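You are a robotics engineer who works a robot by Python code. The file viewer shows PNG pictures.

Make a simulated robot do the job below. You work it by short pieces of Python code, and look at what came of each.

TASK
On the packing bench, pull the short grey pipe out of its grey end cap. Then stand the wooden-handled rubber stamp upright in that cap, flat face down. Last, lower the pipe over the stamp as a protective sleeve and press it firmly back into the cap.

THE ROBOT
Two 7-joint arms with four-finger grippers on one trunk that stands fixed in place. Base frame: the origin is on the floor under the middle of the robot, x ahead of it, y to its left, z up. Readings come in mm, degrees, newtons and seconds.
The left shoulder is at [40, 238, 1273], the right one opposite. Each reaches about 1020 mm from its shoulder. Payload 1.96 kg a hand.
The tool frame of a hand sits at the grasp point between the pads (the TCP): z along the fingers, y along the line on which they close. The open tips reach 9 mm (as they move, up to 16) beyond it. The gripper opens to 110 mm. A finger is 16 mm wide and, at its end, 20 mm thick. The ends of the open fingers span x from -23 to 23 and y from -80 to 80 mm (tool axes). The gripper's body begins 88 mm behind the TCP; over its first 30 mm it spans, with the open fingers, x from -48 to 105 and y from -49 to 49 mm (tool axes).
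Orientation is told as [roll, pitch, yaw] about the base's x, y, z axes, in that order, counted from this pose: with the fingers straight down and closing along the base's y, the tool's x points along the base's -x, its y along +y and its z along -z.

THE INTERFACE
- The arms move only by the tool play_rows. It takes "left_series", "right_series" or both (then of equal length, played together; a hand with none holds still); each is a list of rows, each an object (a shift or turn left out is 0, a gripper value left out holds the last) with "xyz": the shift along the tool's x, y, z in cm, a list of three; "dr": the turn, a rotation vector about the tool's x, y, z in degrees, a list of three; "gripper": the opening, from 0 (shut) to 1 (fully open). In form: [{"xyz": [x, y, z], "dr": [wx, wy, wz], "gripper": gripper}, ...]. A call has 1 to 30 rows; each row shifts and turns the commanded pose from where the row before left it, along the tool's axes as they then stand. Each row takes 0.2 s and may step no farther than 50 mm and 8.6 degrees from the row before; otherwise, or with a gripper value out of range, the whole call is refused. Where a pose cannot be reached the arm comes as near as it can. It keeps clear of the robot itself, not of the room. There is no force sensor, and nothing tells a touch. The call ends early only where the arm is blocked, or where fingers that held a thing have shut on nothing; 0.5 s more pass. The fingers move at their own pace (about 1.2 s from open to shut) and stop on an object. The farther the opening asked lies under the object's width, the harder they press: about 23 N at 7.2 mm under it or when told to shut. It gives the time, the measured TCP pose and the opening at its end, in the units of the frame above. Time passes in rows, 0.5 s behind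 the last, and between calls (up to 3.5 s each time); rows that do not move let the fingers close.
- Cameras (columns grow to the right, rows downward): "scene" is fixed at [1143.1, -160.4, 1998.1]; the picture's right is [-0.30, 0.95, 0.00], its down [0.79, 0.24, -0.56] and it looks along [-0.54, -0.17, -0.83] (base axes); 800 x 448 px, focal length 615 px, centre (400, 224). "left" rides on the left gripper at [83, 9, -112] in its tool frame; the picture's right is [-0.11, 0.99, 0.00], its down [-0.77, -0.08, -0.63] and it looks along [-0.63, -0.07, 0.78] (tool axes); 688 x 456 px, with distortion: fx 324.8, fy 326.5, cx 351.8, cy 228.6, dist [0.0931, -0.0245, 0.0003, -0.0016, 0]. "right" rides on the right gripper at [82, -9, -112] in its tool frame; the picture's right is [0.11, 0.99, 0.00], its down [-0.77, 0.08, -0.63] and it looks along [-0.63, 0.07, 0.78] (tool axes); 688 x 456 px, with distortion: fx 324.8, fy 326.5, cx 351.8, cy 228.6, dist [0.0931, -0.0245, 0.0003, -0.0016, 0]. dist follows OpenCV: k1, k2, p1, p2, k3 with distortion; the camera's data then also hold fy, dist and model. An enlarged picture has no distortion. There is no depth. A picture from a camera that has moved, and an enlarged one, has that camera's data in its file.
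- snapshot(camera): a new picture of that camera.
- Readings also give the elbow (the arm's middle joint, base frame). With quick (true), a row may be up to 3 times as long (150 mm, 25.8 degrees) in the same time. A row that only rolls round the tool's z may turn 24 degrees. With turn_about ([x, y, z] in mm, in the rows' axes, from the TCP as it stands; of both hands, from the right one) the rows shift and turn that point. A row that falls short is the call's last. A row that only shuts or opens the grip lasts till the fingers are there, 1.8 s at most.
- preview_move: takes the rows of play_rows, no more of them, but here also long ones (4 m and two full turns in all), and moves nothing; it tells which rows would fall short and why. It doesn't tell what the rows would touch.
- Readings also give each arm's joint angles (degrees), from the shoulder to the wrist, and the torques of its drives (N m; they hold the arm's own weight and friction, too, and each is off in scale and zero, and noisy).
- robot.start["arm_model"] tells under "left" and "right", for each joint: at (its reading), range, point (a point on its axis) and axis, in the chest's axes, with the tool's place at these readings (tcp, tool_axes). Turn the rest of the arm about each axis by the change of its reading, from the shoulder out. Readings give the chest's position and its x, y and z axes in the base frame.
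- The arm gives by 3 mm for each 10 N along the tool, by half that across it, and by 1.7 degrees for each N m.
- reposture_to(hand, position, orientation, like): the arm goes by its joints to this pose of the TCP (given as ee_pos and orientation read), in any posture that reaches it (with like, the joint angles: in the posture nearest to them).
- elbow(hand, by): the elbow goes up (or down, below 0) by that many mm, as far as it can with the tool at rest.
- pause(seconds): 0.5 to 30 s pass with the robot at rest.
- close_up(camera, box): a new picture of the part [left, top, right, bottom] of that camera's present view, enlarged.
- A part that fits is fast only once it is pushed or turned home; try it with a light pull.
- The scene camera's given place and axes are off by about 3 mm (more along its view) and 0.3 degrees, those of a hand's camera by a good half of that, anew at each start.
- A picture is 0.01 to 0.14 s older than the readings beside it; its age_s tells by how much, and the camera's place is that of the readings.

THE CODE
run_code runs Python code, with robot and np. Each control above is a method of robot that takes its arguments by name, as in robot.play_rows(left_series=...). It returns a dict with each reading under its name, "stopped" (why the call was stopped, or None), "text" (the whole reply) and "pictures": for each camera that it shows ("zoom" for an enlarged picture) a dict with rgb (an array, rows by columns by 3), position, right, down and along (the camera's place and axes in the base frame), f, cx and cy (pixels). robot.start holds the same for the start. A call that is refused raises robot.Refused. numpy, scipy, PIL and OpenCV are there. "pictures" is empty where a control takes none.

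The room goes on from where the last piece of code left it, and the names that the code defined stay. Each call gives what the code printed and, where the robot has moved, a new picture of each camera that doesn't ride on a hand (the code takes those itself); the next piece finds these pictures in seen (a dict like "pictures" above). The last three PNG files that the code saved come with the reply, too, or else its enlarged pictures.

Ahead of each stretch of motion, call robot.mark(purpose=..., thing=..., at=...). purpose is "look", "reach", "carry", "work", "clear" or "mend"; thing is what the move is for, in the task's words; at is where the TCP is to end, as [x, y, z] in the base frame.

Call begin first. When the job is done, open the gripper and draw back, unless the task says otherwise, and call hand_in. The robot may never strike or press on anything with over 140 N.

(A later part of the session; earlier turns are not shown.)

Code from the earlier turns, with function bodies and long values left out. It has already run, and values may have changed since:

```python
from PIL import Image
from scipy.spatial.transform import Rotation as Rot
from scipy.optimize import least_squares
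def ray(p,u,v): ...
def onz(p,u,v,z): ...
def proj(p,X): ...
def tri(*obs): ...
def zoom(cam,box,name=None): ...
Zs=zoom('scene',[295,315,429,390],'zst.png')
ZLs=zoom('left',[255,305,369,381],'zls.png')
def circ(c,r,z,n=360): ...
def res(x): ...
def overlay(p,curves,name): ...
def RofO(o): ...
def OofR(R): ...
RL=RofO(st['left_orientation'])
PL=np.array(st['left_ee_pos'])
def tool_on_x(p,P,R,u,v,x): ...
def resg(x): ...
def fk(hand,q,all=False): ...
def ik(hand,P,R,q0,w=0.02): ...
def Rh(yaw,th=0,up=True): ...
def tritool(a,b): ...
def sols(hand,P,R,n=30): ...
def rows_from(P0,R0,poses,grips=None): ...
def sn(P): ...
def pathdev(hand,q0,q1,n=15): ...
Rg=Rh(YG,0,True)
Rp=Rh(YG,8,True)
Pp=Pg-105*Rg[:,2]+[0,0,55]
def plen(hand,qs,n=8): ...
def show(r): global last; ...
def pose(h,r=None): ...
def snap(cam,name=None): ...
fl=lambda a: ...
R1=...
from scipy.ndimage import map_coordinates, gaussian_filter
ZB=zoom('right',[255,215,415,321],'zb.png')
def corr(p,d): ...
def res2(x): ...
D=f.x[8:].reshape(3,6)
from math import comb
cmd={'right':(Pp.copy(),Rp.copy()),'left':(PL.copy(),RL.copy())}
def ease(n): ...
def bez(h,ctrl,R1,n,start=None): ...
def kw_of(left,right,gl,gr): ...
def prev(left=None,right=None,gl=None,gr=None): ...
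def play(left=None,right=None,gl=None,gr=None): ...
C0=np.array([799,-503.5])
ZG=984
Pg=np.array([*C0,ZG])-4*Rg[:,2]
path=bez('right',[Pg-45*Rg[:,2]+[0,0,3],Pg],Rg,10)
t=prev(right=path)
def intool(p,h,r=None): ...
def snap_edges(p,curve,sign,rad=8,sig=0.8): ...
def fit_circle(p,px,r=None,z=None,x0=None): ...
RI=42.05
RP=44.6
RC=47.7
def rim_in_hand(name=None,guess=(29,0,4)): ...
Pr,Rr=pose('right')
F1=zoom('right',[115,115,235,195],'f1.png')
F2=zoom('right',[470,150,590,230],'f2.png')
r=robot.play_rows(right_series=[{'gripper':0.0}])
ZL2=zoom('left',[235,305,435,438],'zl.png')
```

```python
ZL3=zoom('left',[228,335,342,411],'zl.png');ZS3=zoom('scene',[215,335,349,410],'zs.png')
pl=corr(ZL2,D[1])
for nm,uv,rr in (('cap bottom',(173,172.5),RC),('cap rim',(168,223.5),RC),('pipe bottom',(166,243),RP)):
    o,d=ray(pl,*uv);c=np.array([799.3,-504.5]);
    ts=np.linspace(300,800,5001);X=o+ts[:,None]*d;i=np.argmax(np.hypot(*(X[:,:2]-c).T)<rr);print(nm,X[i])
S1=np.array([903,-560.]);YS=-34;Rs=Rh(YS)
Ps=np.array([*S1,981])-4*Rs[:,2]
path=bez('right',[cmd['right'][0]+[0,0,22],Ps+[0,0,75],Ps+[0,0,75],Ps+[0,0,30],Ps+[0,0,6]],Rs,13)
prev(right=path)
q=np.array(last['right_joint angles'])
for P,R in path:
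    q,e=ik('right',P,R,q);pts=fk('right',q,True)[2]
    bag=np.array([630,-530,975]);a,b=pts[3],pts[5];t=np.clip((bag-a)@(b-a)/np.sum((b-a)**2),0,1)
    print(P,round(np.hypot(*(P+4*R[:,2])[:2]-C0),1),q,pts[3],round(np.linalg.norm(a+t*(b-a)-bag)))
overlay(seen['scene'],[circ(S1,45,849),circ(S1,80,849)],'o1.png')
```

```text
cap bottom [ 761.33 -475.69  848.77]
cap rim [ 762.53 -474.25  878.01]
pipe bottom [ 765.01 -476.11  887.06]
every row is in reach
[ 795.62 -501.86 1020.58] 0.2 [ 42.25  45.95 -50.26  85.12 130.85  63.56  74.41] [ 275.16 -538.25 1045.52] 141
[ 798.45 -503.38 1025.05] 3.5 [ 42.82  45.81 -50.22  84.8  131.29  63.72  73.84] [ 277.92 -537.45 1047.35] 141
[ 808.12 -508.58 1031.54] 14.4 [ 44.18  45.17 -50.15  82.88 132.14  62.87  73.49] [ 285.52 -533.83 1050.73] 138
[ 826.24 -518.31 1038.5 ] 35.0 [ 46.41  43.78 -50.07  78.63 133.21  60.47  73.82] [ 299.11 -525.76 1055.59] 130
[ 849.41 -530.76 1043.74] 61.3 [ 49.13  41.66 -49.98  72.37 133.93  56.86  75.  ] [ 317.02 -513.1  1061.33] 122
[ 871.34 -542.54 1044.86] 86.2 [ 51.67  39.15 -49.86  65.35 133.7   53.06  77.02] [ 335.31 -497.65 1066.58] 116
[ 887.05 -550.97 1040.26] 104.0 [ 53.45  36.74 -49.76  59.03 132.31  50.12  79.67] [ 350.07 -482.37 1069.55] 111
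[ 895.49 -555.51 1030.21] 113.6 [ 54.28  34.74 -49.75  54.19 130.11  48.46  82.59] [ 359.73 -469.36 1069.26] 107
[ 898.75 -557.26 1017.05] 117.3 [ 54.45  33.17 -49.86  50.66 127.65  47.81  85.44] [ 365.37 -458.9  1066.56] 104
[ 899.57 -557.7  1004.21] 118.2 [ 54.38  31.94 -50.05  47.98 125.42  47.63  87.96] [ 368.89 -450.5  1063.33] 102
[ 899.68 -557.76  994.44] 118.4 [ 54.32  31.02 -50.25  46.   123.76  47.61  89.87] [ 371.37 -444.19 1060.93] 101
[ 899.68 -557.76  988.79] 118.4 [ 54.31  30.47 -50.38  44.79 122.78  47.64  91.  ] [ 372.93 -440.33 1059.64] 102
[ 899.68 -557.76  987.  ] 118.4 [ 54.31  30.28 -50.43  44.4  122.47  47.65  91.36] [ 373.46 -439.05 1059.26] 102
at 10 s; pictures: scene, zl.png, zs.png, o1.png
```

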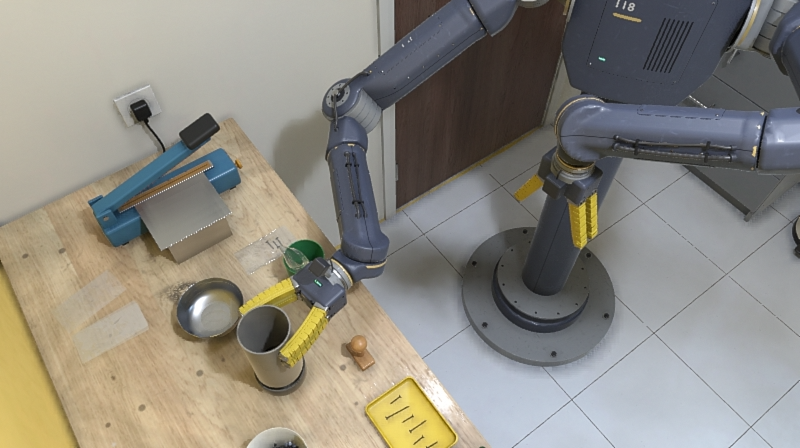

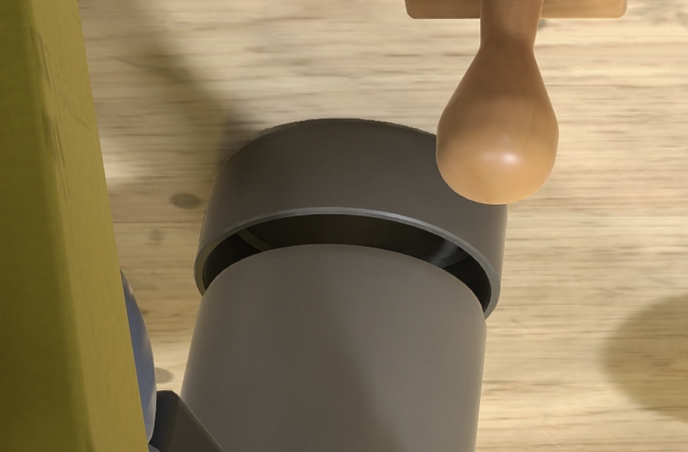

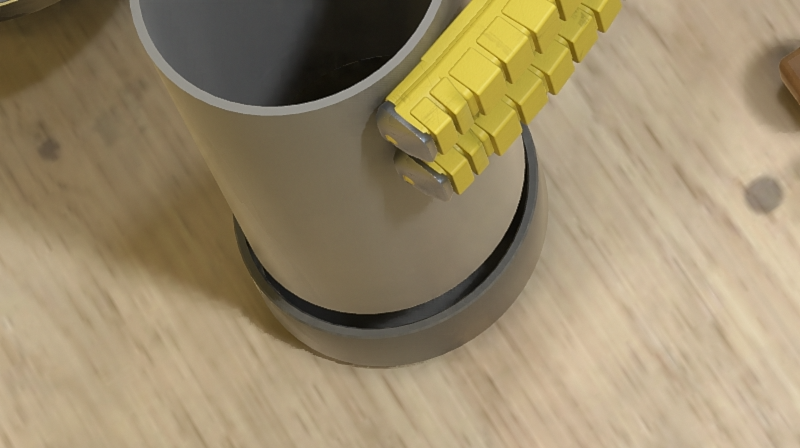

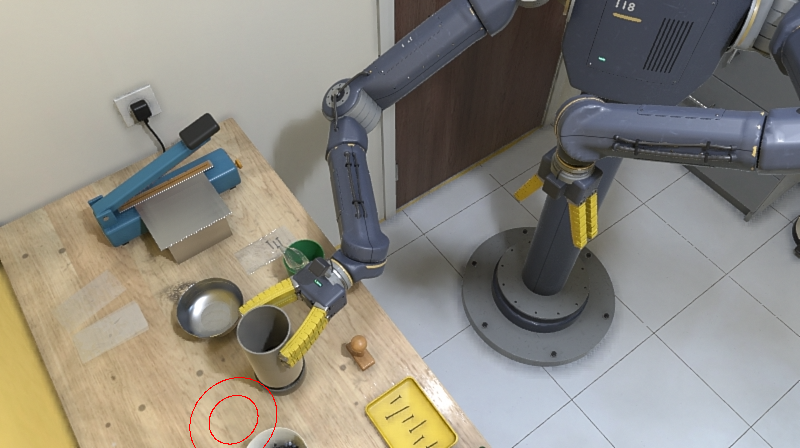

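```python
Ps=np.array([*S1,979.6])-4*Rs[:,2]
path=bez('right',[cmd['right'][0]+[0,0,18],Ps+[0,0,65],Ps+[0,0,65],Ps+[0,0,20],Ps],Rs,14)
robot.mark(purpose='carry',thing='short grey pipe',at=fl(Ps))
play(right=path)
rim_in_hand()
snap('right','r1.png');ZS4=zoom('scene',[140,310,386,448],'z1.png');ZL4=zoom('left',[228,335,372,431],'zl.png')
```

```text
stopped: None t 13.2
left [439.8, -84.1, 1072.9] [0.0, 0.0, -30.5] 110.1 q [109.4, 4.5, -106.8, 109.6, -99.7, 82.8, -134.7] elb [462.2, 241.9, 1413.0] tq [28.45, 3.71, 10.76, -2.65, 0.11, -0.21, -0.2]
right [900.3, -556.9, 980.9] [-170.6, 89.8, -24.6] 87.8 q [53.9, 29.1, -48.6, 42.3, 119.8, 46.1, 93.3] elb [375.0, -432.2, 1056.1] tq [35.79, 7.01, 5.5, 4.8, -0.79, 0.29, 0.15]
right err [0.62 0.86 1.3 ] [-0.08 -0.18  0.  ]
rim [ 902.28 -560.92 1007.61] fit 0.26 in tool [26.7   2.21  3.98]
at 13 s; pictures: scene, r1.png, z1.png, zl.png
```

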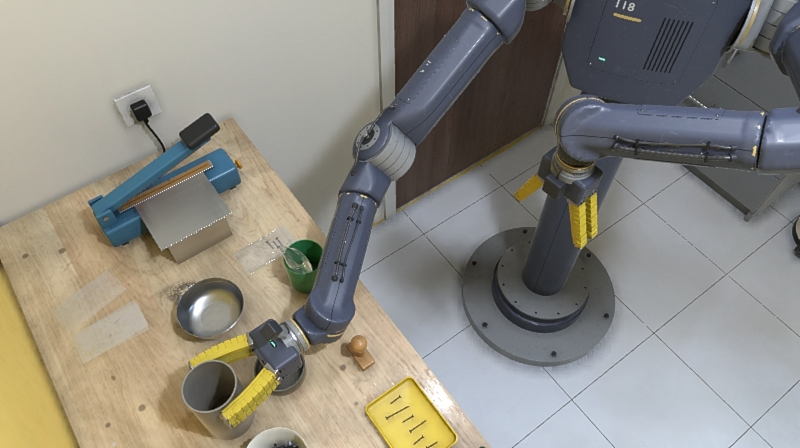

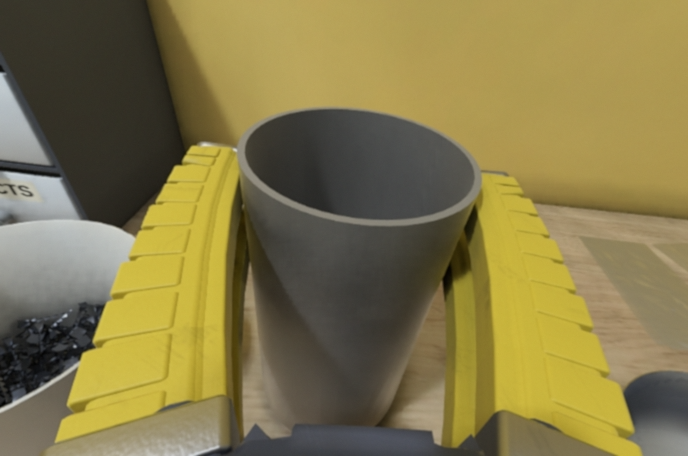

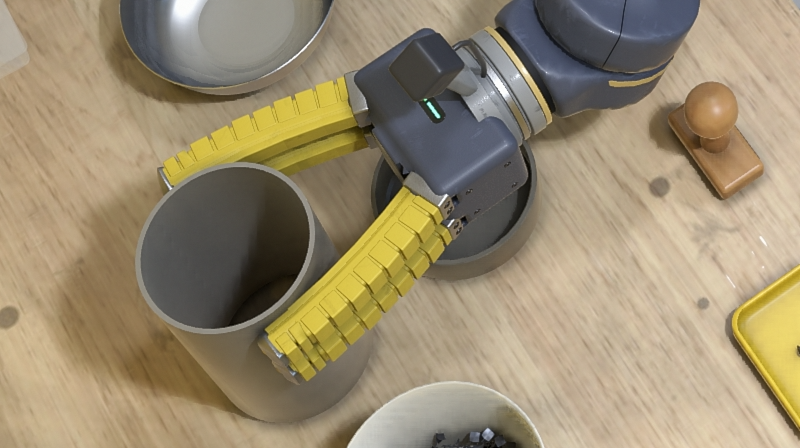

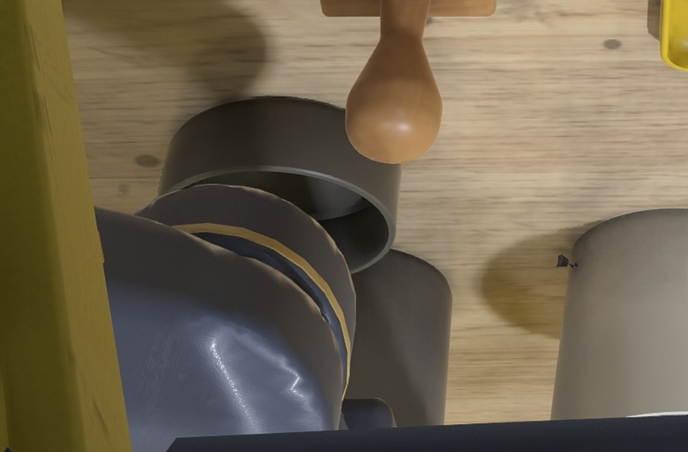

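```python
K0=np.array([721.5,-371,910.]);YK=-36;Rk=Rh(YK,42);dk=Rh(YK)[:,2]
Pkp=K0+[0,0,62]-15*dk
path=bez('right',[cmd['right'][0]-90*Rs[:,2]+[0,0,3],Pkp+50*dk+[0,0,35],Pkp],Rk,14)
p2=bez('right',[K0],Rk,3,start=path[-1]);p3=bez('right',[K0+[0,0,70],[*C0,990],[*C0,914]],Rk,8,start=p2[-1])
prev(right=path+p2+p3)
q=np.array(last['right_joint angles'])
for P,R in path+p2+p3:
    q,e=ik('right',P,R,q);pts=fk('right',q,True)[2];print(P,q,pts[3],pts[5])
```

```text
every row is in reach
[ 896.88 -555.84  979.72] [ 53.16  29.89 -48.3   44.87 121.94  47.33  90.34] [ 370.43 -437.02 1052.75] [ 708.   -428.33  981.82]
[ 888.6  -549.82  980.19] [ 51.87  31.4  -48.07  50.   126.24  50.06  84.71] [ 361.21 -447.45 1048.84] [ 700.   -422.16  988.46]
[ 875.29 -539.15  981.24] [ 50.37  33.49 -48.24  57.14 131.79  54.81  77.39] [ 349.14 -461.52 1045.5 ] [ 687.41 -411.44  999.44]
[ 857.71 -523.39  983.03] [ 49.08  35.73 -48.78  65.19 137.18  61.41  69.8 ] [ 337.07 -476.13 1044.27] [ 671.35 -396.01 1014.38]
[ 836.97 -502.72  985.46] [ 48.26  37.73 -49.54  73.31 141.64  69.47  62.72] [ 327.29 -488.77 1045.32] [ 653.24 -376.32 1032.4 ]
[ 814.46 -478.29  988.05] [ 48.03  39.23 -50.48  80.86 144.98  78.4   56.47] [ 321.28 -497.99 1048.2 ] [ 634.7  -353.72 1052.12]
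[ 791.71 -452.12  990.05] [ 48.41  40.15 -51.6   87.38 147.37  87.54  51.24] [ 319.44 -503.43 1052.32] [ 617.28 -330.3  1071.72]
[ 770.24 -426.73  990.64] [ 49.24  40.57 -52.86  92.59 149.18  96.13  47.09] [ 320.97 -505.7  1057.08] [ 602.27 -308.5  1089.37]
[ 751.28 -404.48  989.28] [ 50.25  40.66 -54.08  96.41 150.75 103.46  44.04] [ 324.28 -505.9  1061.7 ] [ 590.49 -290.4  1103.61]
[ 735.67 -386.96  985.99] [ 51.13  40.58 -55.05  98.97 152.3  109.07  41.99] [ 327.65 -505.16 1065.36] [ 582.13 -277.22 1113.74]
[ 723.8  -374.69  981.44] [ 51.69  40.46 -55.63 100.5  153.82 112.9   40.71] [ 330.01 -504.3  1067.56] [ 576.87 -268.98 1119.92]
[ 715.63 -367.17  976.77] [ 51.93  40.37 -55.86 101.3  155.14 115.18  39.97] [ 331.16 -503.7  1068.41] [ 574.   -264.74 1123.02]
[ 710.9  -363.33  973.29] [ 51.98  40.33 -55.89 101.64 156.04 116.32  39.59] [ 331.5  -503.41 1068.51] [ 572.7  -263.04 1124.22]
[ 709.36 -362.18  972.  ] [ 51.98  40.31 -55.88 101.73 156.37 116.66  39.48] [ 331.54 -503.33 1068.46] [ 572.35 -262.63 1124.49]
[ 712.4  -364.39  956.5 ] [ 50.47  39.79 -55.35 100.2  156.42 114.08  40.61] [ 327.98 -500.23 1059.59] [ 575.38 -264.84 1109.  ]
[ 718.47 -368.8   925.5 ] [ 47.71  38.65 -54.39  96.85 156.59 108.86  42.89] [ 321.38 -493.29 1042.99] [ 581.45 -269.25 1078.  ]
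[ 721.5 -371.   910. ] [ 46.45  38.02 -53.93  95.03 156.69 106.22  44.02] [ 318.37 -489.38 1035.14] [ 584.48 -271.45 1062.5 ]
[ 721.83 -371.56  917.73] [ 47.1   38.3  -53.99  95.55 156.88 107.11  43.41] [ 320.13 -491.2  1039.18] [ 584.81 -272.01 1070.23]
[ 726.   -378.69  936.81] [ 48.71  39.12 -53.63  95.98 158.02 108.15  41.82] [ 323.89 -496.44 1049.7 ] [ 588.98 -279.14 1089.31]
[ 739.09 -401.08  956.91] [ 50.31  40.18 -51.92  94.11 160.84 106.33  39.74] [ 326.44 -503.53 1061.62] [ 602.07 -301.53 1109.4 ]
[ 760.25 -437.25  966.75] [ 50.42  40.32 -47.67  89.   164.   101.02  36.71] [ 326.77 -505.62 1064.73] [ 623.23 -337.7  1119.24]
[ 781.41 -473.42  960.56] [ 47.8   37.62 -38.77  82.13 164.    94.85  30.98] [ 326.69 -491.61 1047.74] [ 644.39 -373.87 1113.05]
[ 794.5  -495.81  941.94] [ 46.1   35.18 -33.47  76.37 164.    88.87  28.61] [ 327.67 -477.96 1034.38] [ 657.48 -396.26 1094.43]
[ 798.67 -502.94  922.31] [ 44.96  33.88 -31.73  73.3  164.    85.02  28.9 ] [ 326.71 -470.12 1025.61] [ 661.65 -403.39 1074.8 ]
[ 799.  -503.5  914. ] [ 44.49  33.5  -31.5   72.47 163.96  83.78  29.41] [ 325.77 -467.73 1022.3 ] [ 661.98 -403.95 1066.5 ]
at 13 s; pictures: scene
```

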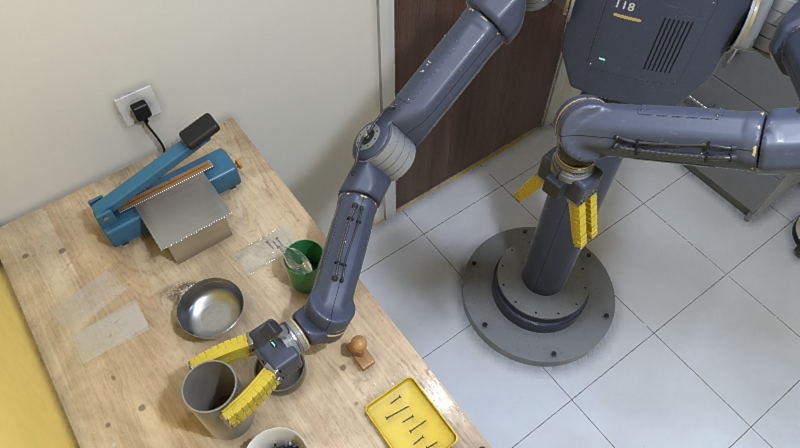

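```python
Rk=Rh(YK,32)
robot.mark(purpose='clear',thing='short grey pipe',at=fl(Ps))
r=robot.play_rows(right_series=[{'gripper':1.0}]);show(r)
rimS,_=rim_in_hand('o1.png',guess=(27.5,1,4))
Pkp=K0+[0,0,58]-20*dk
path=bez('right',[cmd['right'][0]-90*Rs[:,2]+[0,0,3],Pkp+50*dk+[0,0,35],Pkp],Rk,14)
robot.mark(purpose='reach',thing='wooden-handled rubber stamp',at=fl(K0))
play(right=path,gr=[None]*5+[0.9,0.8,0.7,0.6]+[None]*5)
R3=snap('right','r1.png');ZS5=zoom('scene',[160,280,460,448],'z1.png')
```

```text
stopped: None t 14.2
left [439.8, -84.1, 1072.9] [0.0, 0.0, -30.5] 110.1 q [109.4, 4.5, -106.8, 109.6, -99.7, 82.8, -134.7] elb [459.7, 241.6, 1412.4] tq [28.63, 4.52, 10.66, -3.17, 0.16, -0.26, -0.16]
right [901.3, -557.9, 978.8] [-165.0, 89.9, -18.8] 109.8 q [53.9, 29.0, -48.6, 42.0, 119.6, 46.0, 93.5] elb [373.5, -431.5, 1056.4] tq [34.5, 6.72, 5.41, 4.7, -0.85, 0.16, 0.19]
rim [ 903.34 -561.27 1006.89] fit 0.03 in tool [28.09  1.65  3.62]
stopped: None t 17.4
left [439.8, -84.1, 1072.9] [0.0, 0.0, -30.5] 110.1 q [109.4, 4.5, -106.8, 109.6, -99.7, 82.8, -134.7] elb [461.3, 241.1, 1412.2] tq [28.73, 3.96, 10.85, -2.64, 0.2, -0.29, -0.19]
right [706.7, -358.6, 967.9] [0.2, 58.0, 143.8] 67.4 q [46.2, 38.4, -54.1, 103.8, 142.0, 115.6, 40.3] elb [318.5, -489.0, 1037.7] tq [28.05, 5.76, 9.2, 4.14, -1.11, -0.61, 0.13]
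right err [ 1.38  0.64 -0.1 ] [-0.09  0.06 -0.37]
at 17 s; pictures: scene, o1.png, r1.png, z1.png
```

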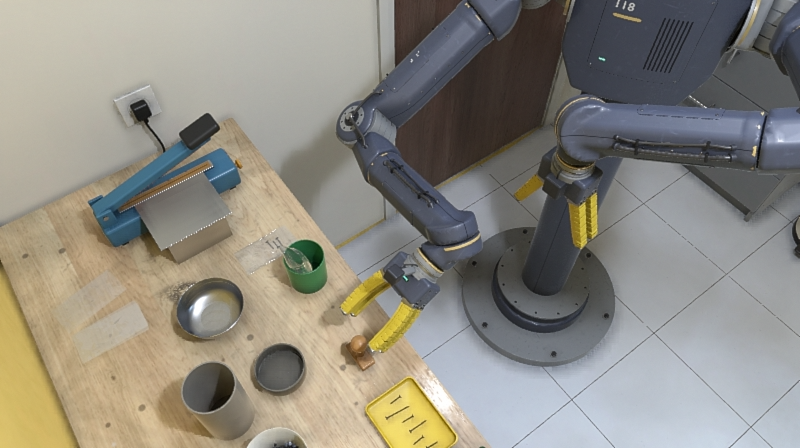

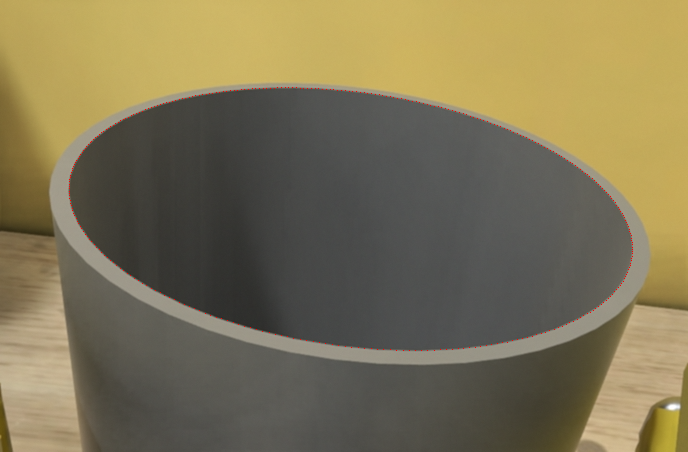

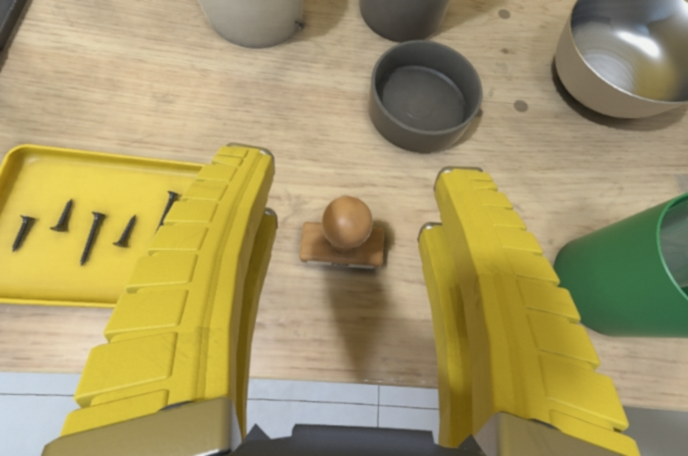

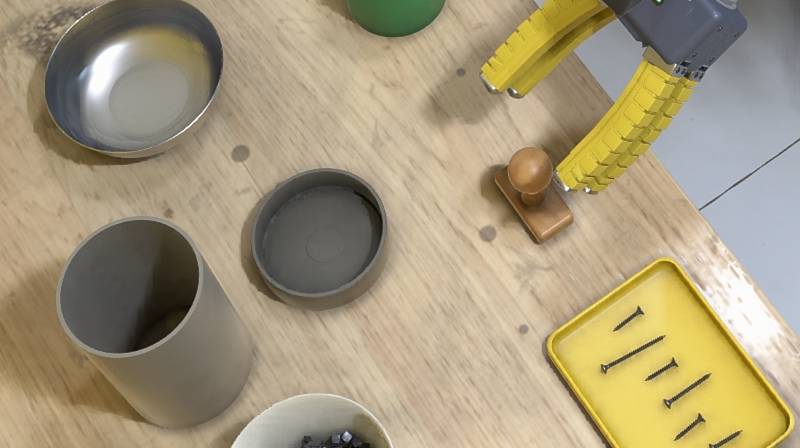

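```python
ZK=zoom('right',[286,190,400,266+0],None)
ZC=zoom('right',[335,32,525,158],None)
Image.fromarray(np.concatenate([ZK['rgb'],ZC['rgb']],0)).save('za.png')
ZCS=zoom('scene',[213,332,347,407],'zb.png')
ZCL=zoom('left',[228,335,342,411],'zl.png')
ZPS=zoom('scene',[140,355,296,443])
print(ZK['rgb'].shape)
```

```text
(452, 688, 3)
at 17 s; pictures: za.png, zb.png, zl.png
```

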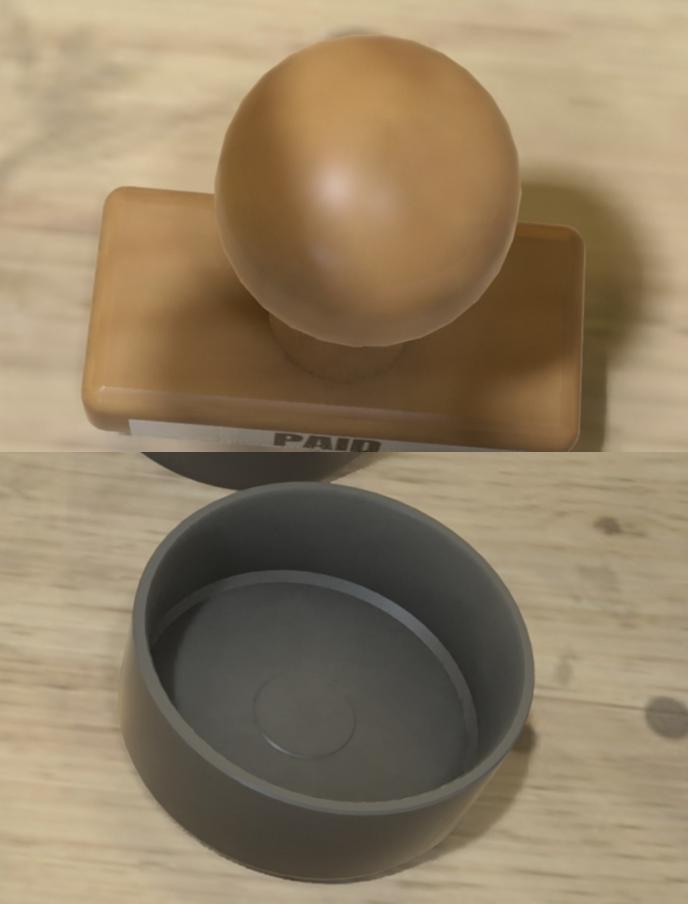

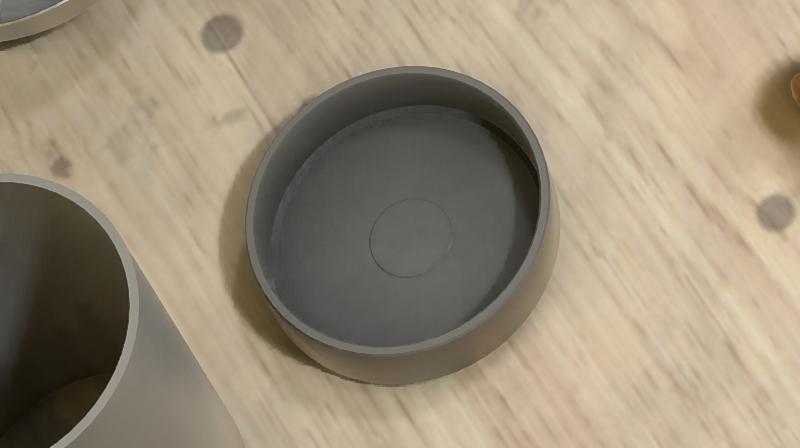

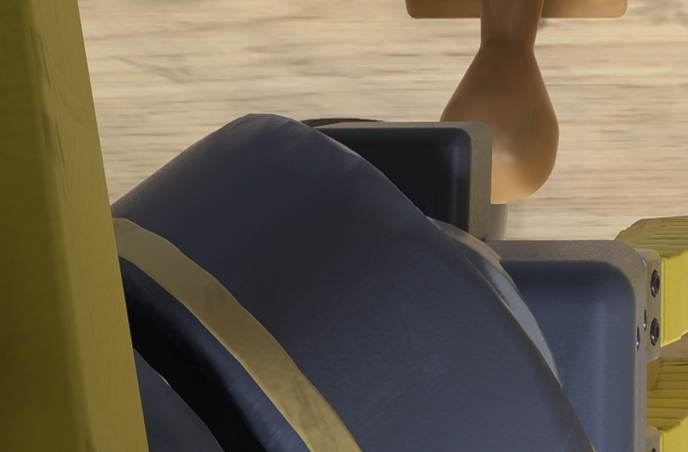

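```python
sc=lambda p:corr(p,D[0])
print('knob R+L',tri((ZK,368,190.5),(corr(ZLs,D[1]),338,318)),'R+S',tri((ZK,368,190.5),(sc(Zs),381.5,172)))
o,d=ray(ZK,368,190.5);a=np.arccos(ray(ZK,215.5,190.5)[1]@ray(ZK,520.5,190.5)[1])/2;print('by size',o+d*15.75/np.sin(a))
# cap rim
for nm,p,pts in (('R',ZC,[(132.5,175),(310,29),(535,230),(350,362),(190,292),(480,326)]),('S',sc(ZCS),[(246,230),(412,66),(549,200),(380,354)])):
    x,e=fit_circle(p,pts,r=RC,x0=[799,-504,877,RC]);print(nm,x,e)
    for z in (876,877.5):
        x,e=fit_circle(p,pts,z=z,x0=[799,-504,877,RC]);print('  ',z,x,e)
print('floor centre',tri((ZC,304,262),(sc(ZCS),412,238)))
for z in (848,850,852): print(z,onz(ZC,304,262,z),onz(sc(ZCS),412,238,z))
print('knots',tri((R3,521,106),(R1,425,278)),tri((R3,521,106),(sc(ZCS),222,34)),tri((ZC,668,265),(ZB,562,269)),tri((ZC,668,265),(sc(ZCS),222,34)))
for uv in [(108,187),(584,228),(82,392),(578,425)]: print(onz(ZK,*uv,864))
```

```text
knob R+L (array([ 720.04, -370.22,  911.6 ]), [1.4566859309853324, 1.456685930985152]) R+S (array([ 720.95, -372.44,  904.46]), [0.7098293700862174, 0.7098293700862746])
by size [ 720.05 -372.3   907.74]
R [ 795.52 -504.27  878.3    47.7 ] 0.0327203937020073
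   876 [ 796.84 -506.18  877.     48.2 ] 0.03256631788163844
   877.5 [ 795.98 -504.93  877.     47.87] 0.03264167131057505
S [ 799.31 -504.51  877.34   47.7 ] 0.05919183131109662
   876 [ 798.9  -504.92  876.98   47.76] 0.0593498907112604
   877.5 [ 799.36 -504.46  877.17   47.69] 0.05927182337046233
floor centre (array([ 797.99, -506.06,  847.9 ]), [1.2253844778303833, 1.2253844778304963])
848 [ 797.63 -507.33  848.  ] [ 798.7 -504.9  848. ]
850 [ 796.61 -505.84  850.  ] [ 799.3 -504.3  850. ]
852 [ 795.58 -504.35  852.  ] [ 799.9 -503.7  852. ]
knots (array([ 749.04, -594.97,  848.41]), [0.940071864560835, 0.9400718645607908]) (array([ 750.13, -596.5 ,  844.67]), [1.561327348905438, 1.5613273489049744]) (array([ 727.82, -519.11,  917.56]), [0.9697680120532407, 0.9697680120532832]) (array([ 750.52, -596.11,  845.09]), [1.2624257709103763, 1.2624257709102897])
[ 748.97 -355.97  864.  ]
[ 712.98 -404.9   864.  ]
[ 727.69 -339.92  864.  ]
[ 692.18 -389.51  864.  ]
at 17 s; pictures: none, as the robot has not moved
```

```python
K0=np.array([720.9,-371.4,907.5]);Pk=K0+2.5*Rk[:,2]-[0.8,0.4,0.5]
robot.mark(purpose='reach',thing='wooden-handled rubber stamp',at=fl(Pk))
play(right=bez('right',[Pk-12*dk+[0,0,14],Pk],Rk,7),gr=[None,None,0.5,None,None,None,None])
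R4=snap('right','r1.png');ZK2=zoom('right',[270,130,430,236],'za.png');zoom('scene',[295,305,429,380],'z1.png')
```

```text
stopped: None t 19.1
left [439.8, -84.1, 1072.9] [0.0, 0.0, -30.5] 110.1 q [109.4, 4.5, -106.8, 109.6, -99.7, 82.8, -134.7] elb [461.3, 241.1, 1412.2] tq [28.86, 4.1, 11.07, -2.76, 0.15, -0.21, -0.19]
right [723.5, -372.8, 906.1] [0.3, 58.0, 143.9] 56.0 q [41.4, 36.0, -52.2, 95.4, 143.5, 103.2, 46.9] elb [300.5, -476.8, 1004.5] tq [27.79, 6.25, 9.14, 4.89, -0.96, -0.7, 0.18]
right err [1.68 0.25 0.42] [-0.13  0.09 -0.35]
at 19 s; pictures: scene, r1.png, za.png, z1.png
```

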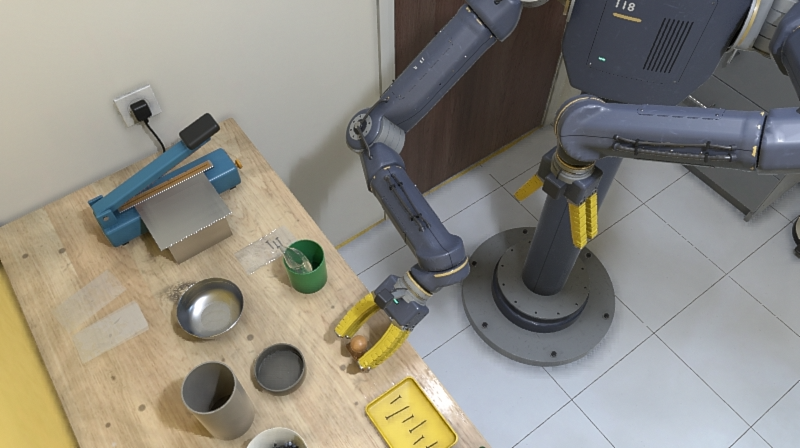

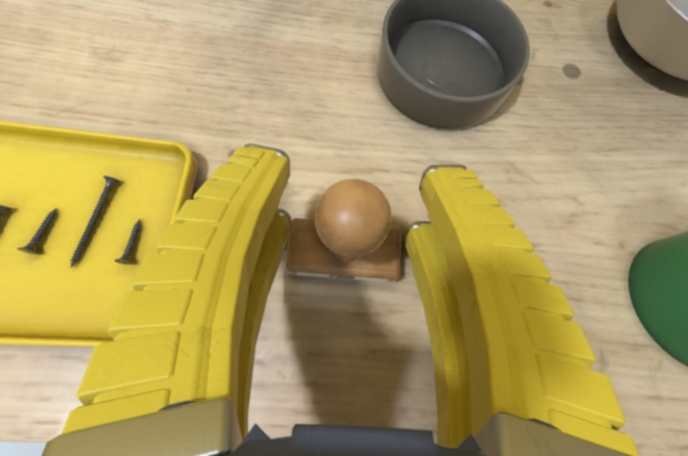

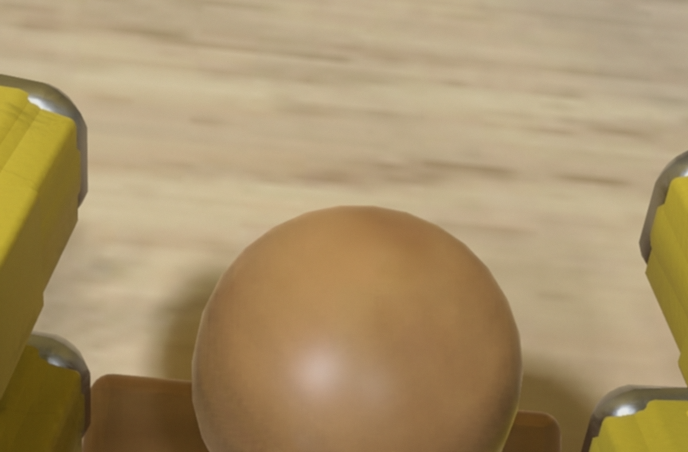

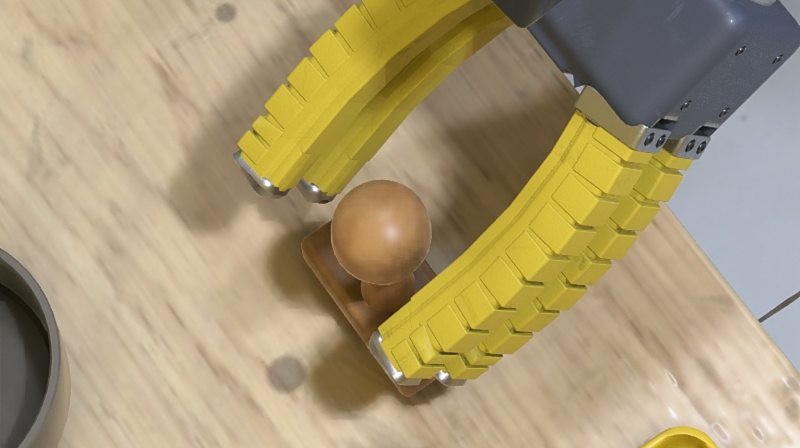

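```python
Pr,Rr=pose('right')
X,e=tri((ZK,368,190.5),(ZK2,357,370),(corr(ZLs,D[1]),338,318));print(X,e,Rr.T@(X-Pr))
o,d=ray(ZK2,357,370);a=np.arccos(ray(ZK2,192,380)[1]@ray(ZK2,522,362)[1])/2;X=o+d*15.75/np.sin(a);print('by size',X,Rr.T@(X-Pr))
ZC2=zoom('right',[355,0,555,132])
if abs((Rr.T@(X-Pr))[0])<4:
    r=robot.play_rows(right_series=[{'gripper':0.2}]);show(r)
R5=snap('right','r1.png');ZK3=zoom('right',[255,165,445,291],'za.png');zoom('scene',[295,305,429,380],'z1.png')
```

```text
[ 719.93 -370.42  911.58] [1.2396637759858582, 0.43932646654984914, 1.6745930678027634] [ 2.38  0.22 -6.54]
by size [ 719.98 -371.12  910.42] [ 1.63  0.74 -5.54]
stopped: None t 19.8
left [439.8, -84.1, 1072.9] [0.0, 0.0, -30.5] 110.1 q [109.4, 4.5, -106.8, 109.6, -99.7, 82.8, -134.7] elb [463.9, 245.8, 1411.7] tq [29.0, 4.25, 10.96, -2.66, 0.15, -0.22, -0.17]
right [723.6, -372.6, 906.2] [0.2, 58.1, 144.5] 24.3 q [41.3, 36.2, -52.0, 95.6, 143.9, 102.6, 46.9] elb [301.1, -479.2, 1007.3] tq [27.86, 6.51, 9.05, 5.0, -1.0, -0.59, 0.15]
at 20 s; pictures: scene, r1.png, za.png, z1.png
```

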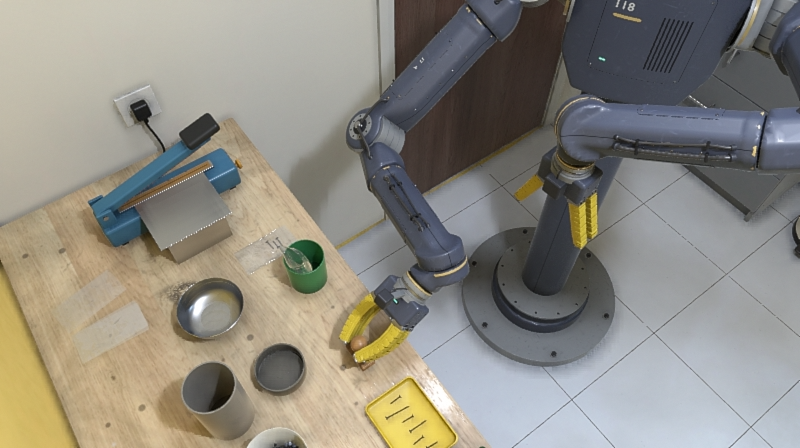

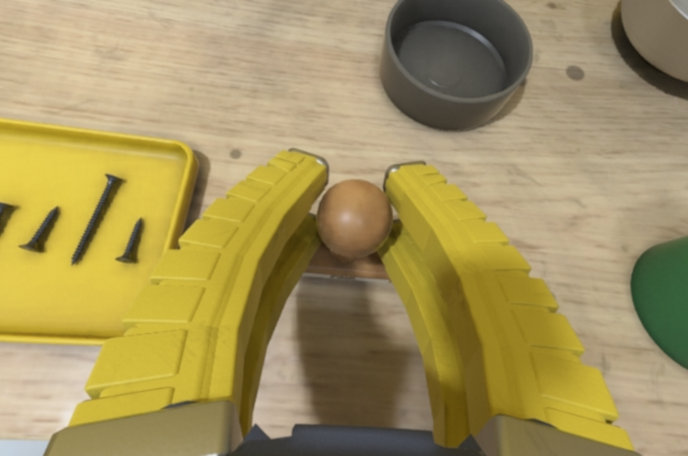

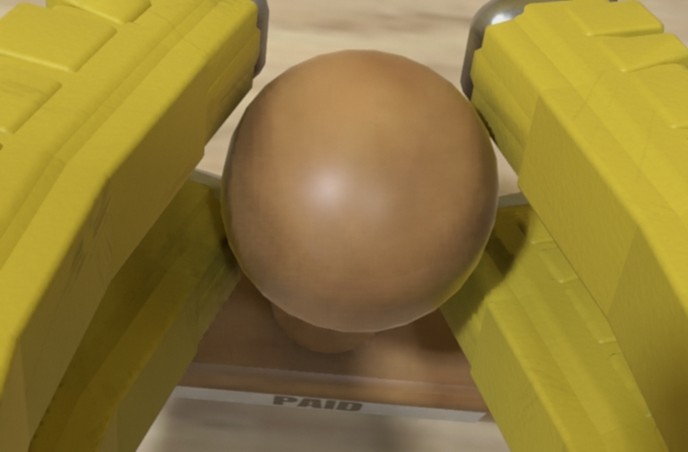

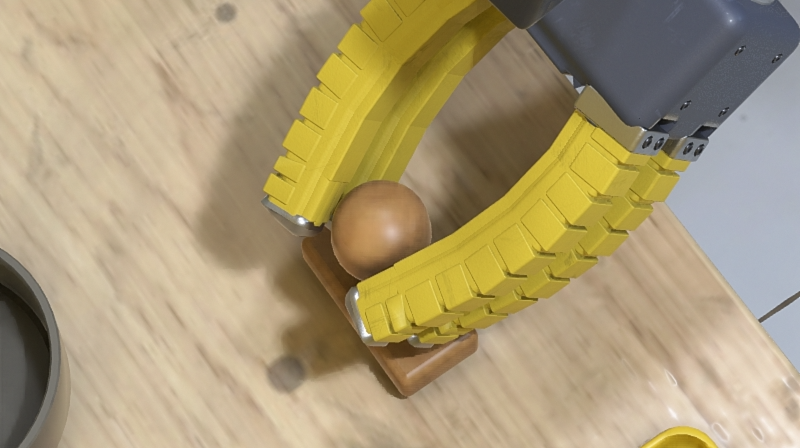

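```python
Pk_meas=pose('right')[0]
dK=np.array([76.3,-133.8,0]);Pc=Pk+dK
robot.mark(purpose='carry',thing='wooden-handled rubber stamp',at=fl(Pc+[0,0,3]))
path=[cmd['right']]+bez('right',[Pk+[0,0,45],Pk+[0,0,65],Pc+[0,0,70],Pc+[0,0,42]],Rk,14)
t=prev(right=path)
if 'every row' in t:
    play(right=path,gr=0.16)
R6=snap('right','r1.png');ZK4=zoom('right',[235,165,465,317],'za.png');ZS6=zoom('scene',[205,315,339,400],'z1.png')
```

```text
every row is in reach
stopped: None t 23.3
left [439.8, -84.1, 1072.9] [0.0, 0.0, -30.5] 110.1 q [109.4, 4.5, -106.8, 109.6, -99.7, 82.8, -134.7] elb [461.2, 242.4, 1412.5] tq [28.47, 4.59, 11.03, -2.58, 0.2, -0.24, -0.23]
right [797.6, -507.2, 947.2] [0.2, 58.1, 144.4] 20.0 q [43.5, 36.6, -35.6, 78.4, 157.7, 80.8, 38.0] elb [310.5, -487.4, 1025.7] tq [29.9, 9.35, 8.17, 5.88, -1.01, -0.78, 0.19]
right err [-0.52 -0.35 -0.48] [-0.14 -0.02  0.23]
at 23 s; pictures: scene, r1.png, za.png, z1.png
```

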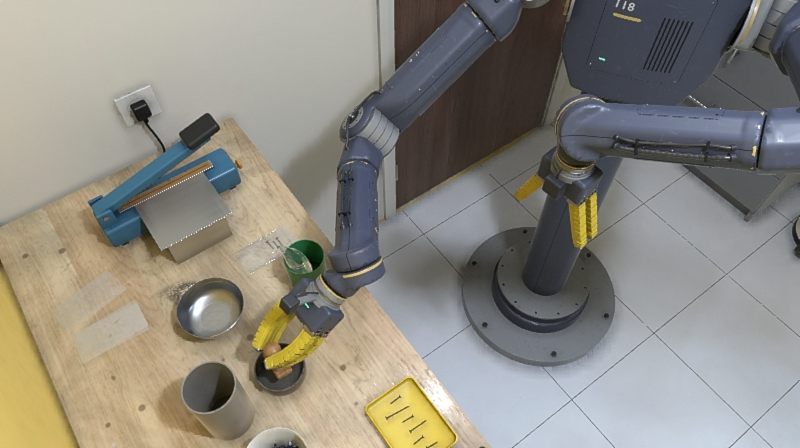

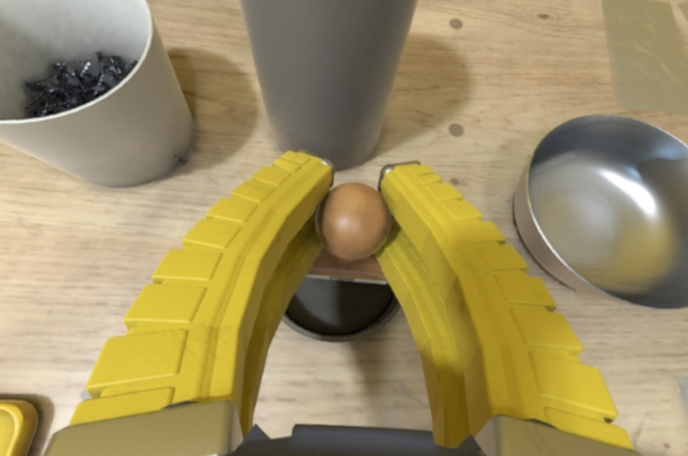

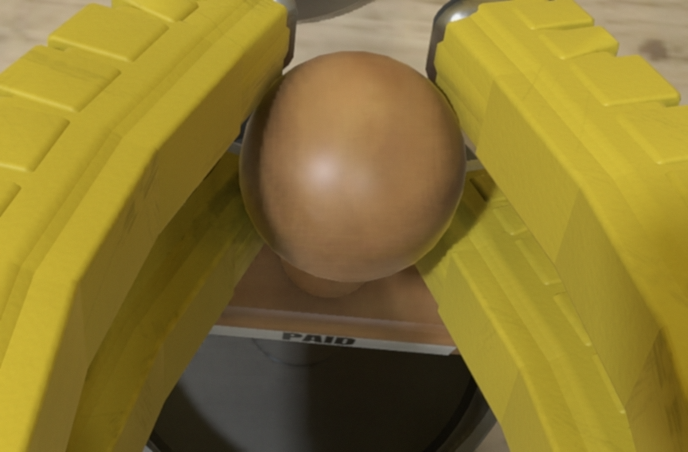

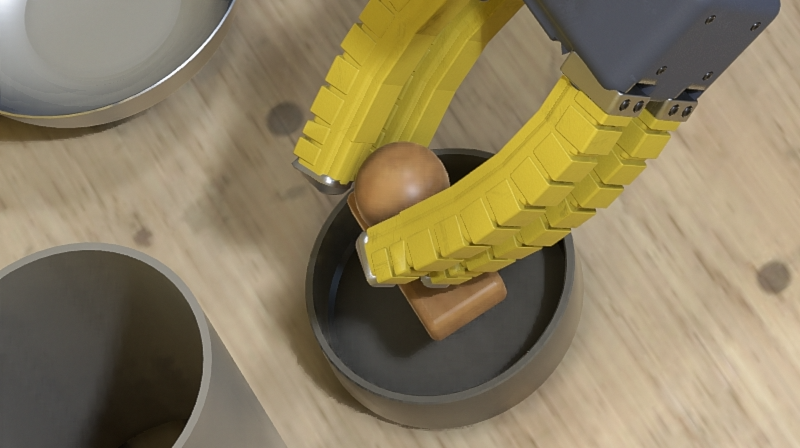

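```python
kb=onz(sc(ZS6),402,189,951);print('knob',kb)
a=[onz(sc(ZS6),*uv,905.5) for uv in ((436,320),(505,277),(349,196))];b=[onz(sc(Zs),*uv,864.5) for uv in ((406,317),(476,270),(304,182))]
print(np.array(a)-np.array(b),(a[1]+a[2])/2,(b[1]+b[2])/2)
off=np.array([799.3,-504.5])-(kb[:2]+((a[1]+a[2])/2)[:2])/2;print('off',off)
if np.linalg.norm(off)<6:
    Pd=Pc+[off[0],off[1],2.3]
    robot.mark(purpose='carry',thing='wooden-handled rubber stamp',at=fl(Pd))
    play(right=bez('right',[Pd+[0,0,18],Pd],Rk,9))
R7=snap('right','r1.png');ZK5=zoom('right',[235,165,465,317],'za.png');ZS7=zoom('scene',[205,315,339,400],'z1.png')
```

```text
knob [ 798.57 -506.24  951.  ]
[[  74.31 -134.94   41.  ]
 [  74.44 -134.53   41.  ]
 [  75.09 -135.68   41.  ]] [ 797.25 -505.84  905.5 ] [ 722.48 -370.74  864.5 ]
off [1.39 1.54]
stopped: None t 25.4
left [439.8, -84.1, 1072.9] [0.0, 0.0, -30.5] 110.1 q [109.4, 4.5, -106.8, 109.6, -99.7, 82.8, -134.7] elb [461.2, 242.4, 1412.5] tq [28.86, 3.94, 10.98, -2.66, 0.21, -0.28, -0.21]
right [799.4, -505.8, 908.4] [0.2, 58.1, 144.5] 18.9 q [41.1, 34.5, -34.4, 74.7, 156.2, 75.9, 40.8] elb [308.2, -471.8, 1007.3] tq [29.03, 10.19, 7.81, 6.23, -0.76, -0.76, 0.17]
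right err [-0.11 -0.5   0.42] [-0.14 -0.02  0.33]
at 25 s; pictures: scene, r1.png, za.png, z1.png
```

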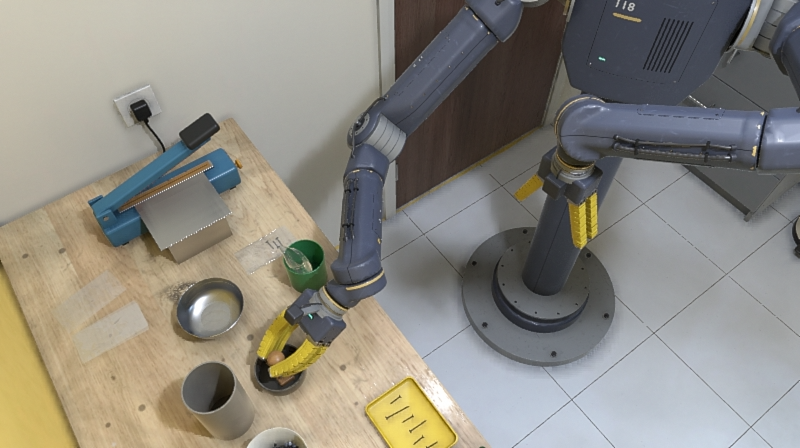

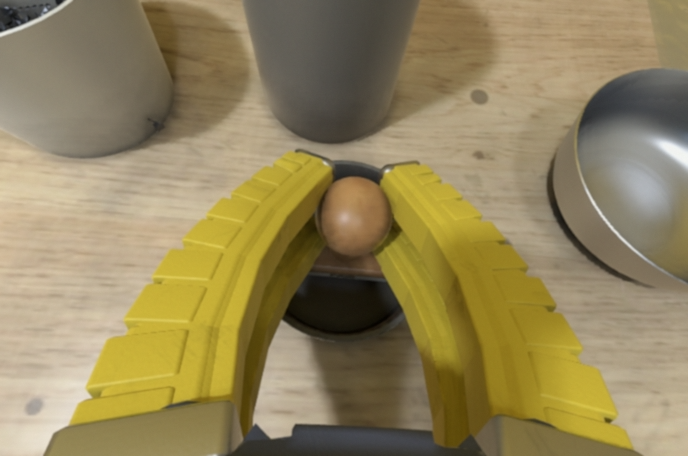

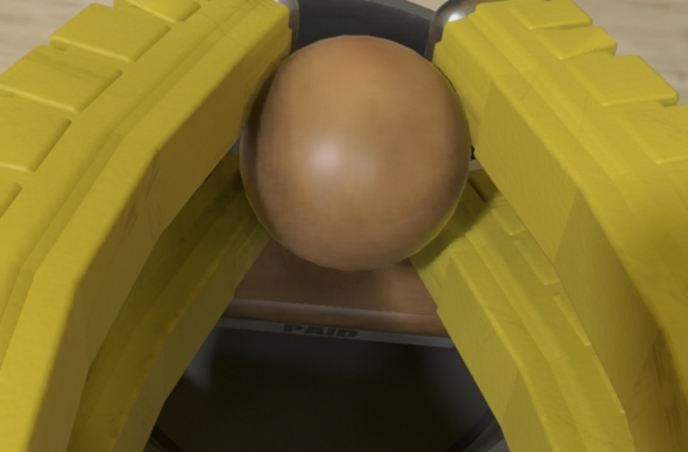

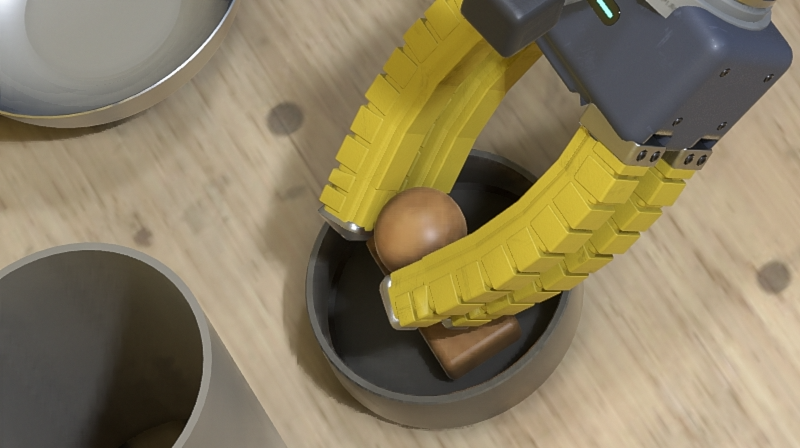

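```python
R2g=Rh(-34,15);d2=Rh(-34)[:,2]
P2g=np.array([903.9,-560.4,979.5])-3.5*d2-[0.8,0.2,0]
path=bez('right',[Pd+[0,0,45]-4*d2,Pd+[0,0,85]-8*d2,Pd+[0,0,90]+10*d2,P2g-40*d2+[0,0,8],P2g],R2g,14)
for P,R in path: print(P,round(float((P2g-P)@d2),1),(P+R@[-57,0,-113]).round(0))
t=prev(right=path)
if 'every row' in t:
    robot.mark(purpose='clear',thing='wooden-handled rubber stamp',at=fl(Pd))
    r=robot.play_rows(right_series=[{'gripper':0.42}]);show(r)
R8=snap('right','r1.png');ZS8=zoom('scene',[205,315,339,400],'z1.png')
```

```text
[ 799.3  -505.16  910.79] 113.6 [ 697. -431.  922.]
[ 798.71 -504.76  918.96] 114.3 [ 696. -431.  929.]
[ 797.94 -504.24  931.57] 115.2 [ 695. -430.  939.]
[ 797.63 -503.96  946.86] 115.6 [ 695. -430.  951.]
[ 799.01 -504.61  962.35] 114.1 [ 696. -431.  963.]
[ 803.74 -507.01  975.46] 108.8 [ 700. -434.  972.]
[ 813.2  -511.81  984.35] 98.3 [ 710. -439.  977.]
[ 827.6  -519.05  988.52] 82.3 [ 724. -447.  977.]
[ 845.43 -528.07  988.78] 62.5 [ 742. -457.  973.]
[ 863.86 -537.61  986.71] 41.9 [ 761. -467.  968.]
[ 879.86 -546.31  983.92] 23.8 [ 777. -476.  962.]
[ 891.43 -553.05  981.52] 10.4 [ 789. -483.  958.]
[ 898.08 -557.24  980.  ] 2.5 [ 795. -488.  955.]
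[ 900.2  -558.64  979.5 ] 0.0 [ 797. -489.  954.]
every row is in reach
stopped: None t 26.2
left [439.8, -84.1, 1072.9] [0.0, 0.0, -30.5] 110.1 q [109.4, 4.5, -106.8, 109.6, -99.7, 82.8, -134.7] elb [461.3, 242.5, 1410.0] tq [28.5, 4.52, 11.16, -2.71, 0.2, -0.24, -0.16]
right [799.1, -506.3, 908.2] [0.2, 58.1, 144.4] 47.1 q [41.1, 34.5, -34.4, 74.8, 156.3, 75.9, 40.8] elb [309.3, -470.6, 1008.5] tq [30.05, 8.95, 7.49, 6.12, -0.86, -0.7, 0.15]
at 26 s; pictures: scene, r1.png, z1.png
```

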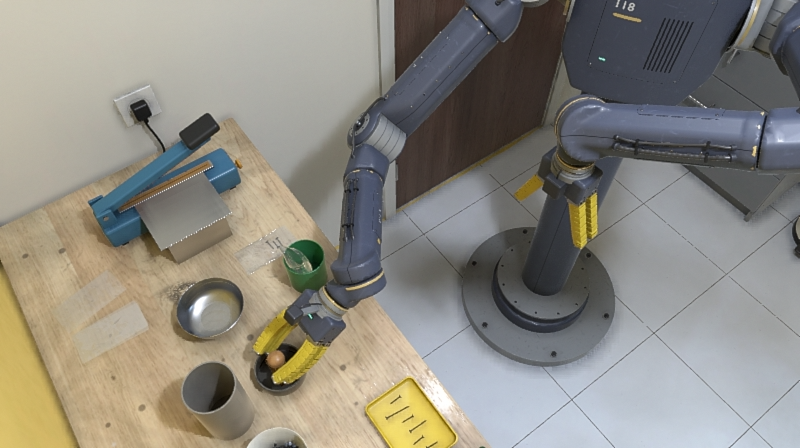

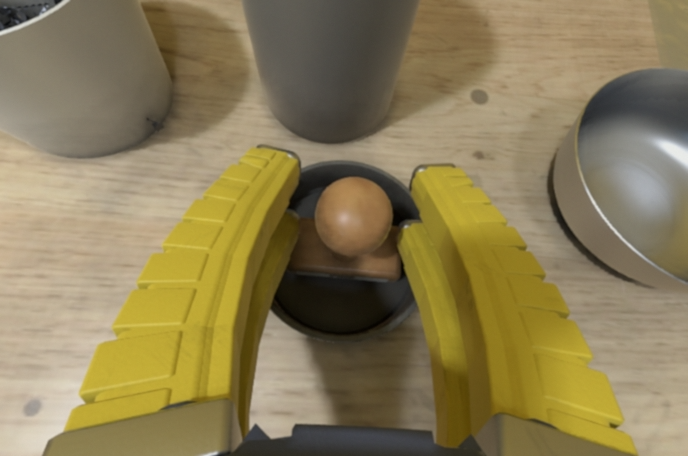

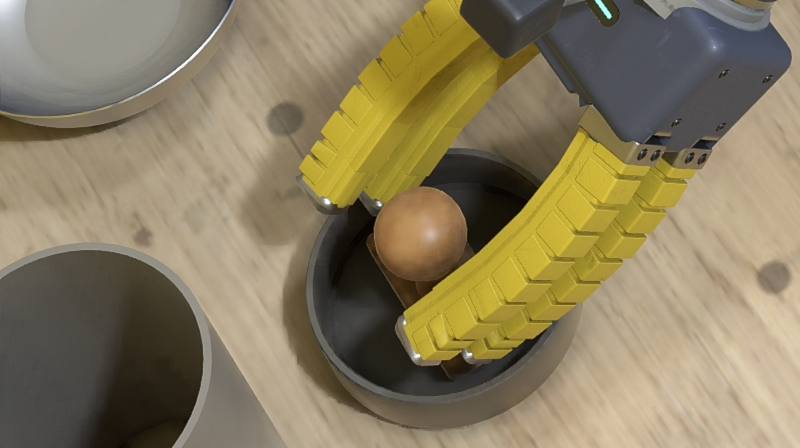

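```python
ZC3=zoom('right',[200,150,502,350])
robot.mark(purpose='reach',thing='short grey pipe',at=fl(P2g))
play(right=path,gr=[None,1.0]+[None]*12)
def rim_in_hand(name=None,guess=(27,1,-3),box=[205,45,515,250]):
    p=zoom('right',box);P,R=pose('right');c=P+R@np.array(guess)
    x=np.r_[c,RI]
    for rad in (14,6,4):
        px,sg=snap_edges(p,circ(x[:2],RI,x[2],91)[:-1],+1,rad);x,e=fit_circle(p,px,r=RI,x0=x)
    if name: overlay(p,[circ(x[:2],RI,x[2])],name)
    t=R.T@(x[:3]-P);print('rim',x[:3],'fit',round(e,2),'in tool',t);return x[:3],t
Pr,Rr=pose('right')
_,tg=rim_in_hand('o1.png',guess=Rr.T@(rimS-Pr))
R9=snap('right','r1.png');zoom('scene',[140,300,404,448],'z1.png')
```

```text
stopped: None t 29.3
left [439.8, -84.2, 1072.9] [0.0, 0.0, -30.5] 110.1 q [109.4, 4.5, -106.8, 109.6, -99.7, 82.8, -134.7] elb [461.3, 242.4, 1412.1] tq [28.33, 4.69, 11.17, -3.07, 0.17, -0.22, -0.2]
right [900.8, -558.4, 981.3] [0.8, 75.0, 146.6] 110.2 q [52.3, 27.7, -31.6, 49.0, 145.9, 46.8, 54.9] elb [373.5, -428.7, 1050.3] tq [34.3, 7.45, 5.03, 7.19, -0.75, -0.49, 0.17]
right err [0.6  0.24 1.8 ] [-0.17  0.11 -0.17]
rim [ 902.77 -560.74 1006.94] fit 0.01 in tool [25.53  0.92 -3.79]
at 29 s; pictures: scene, o1.png, r1.png, z1.png
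```

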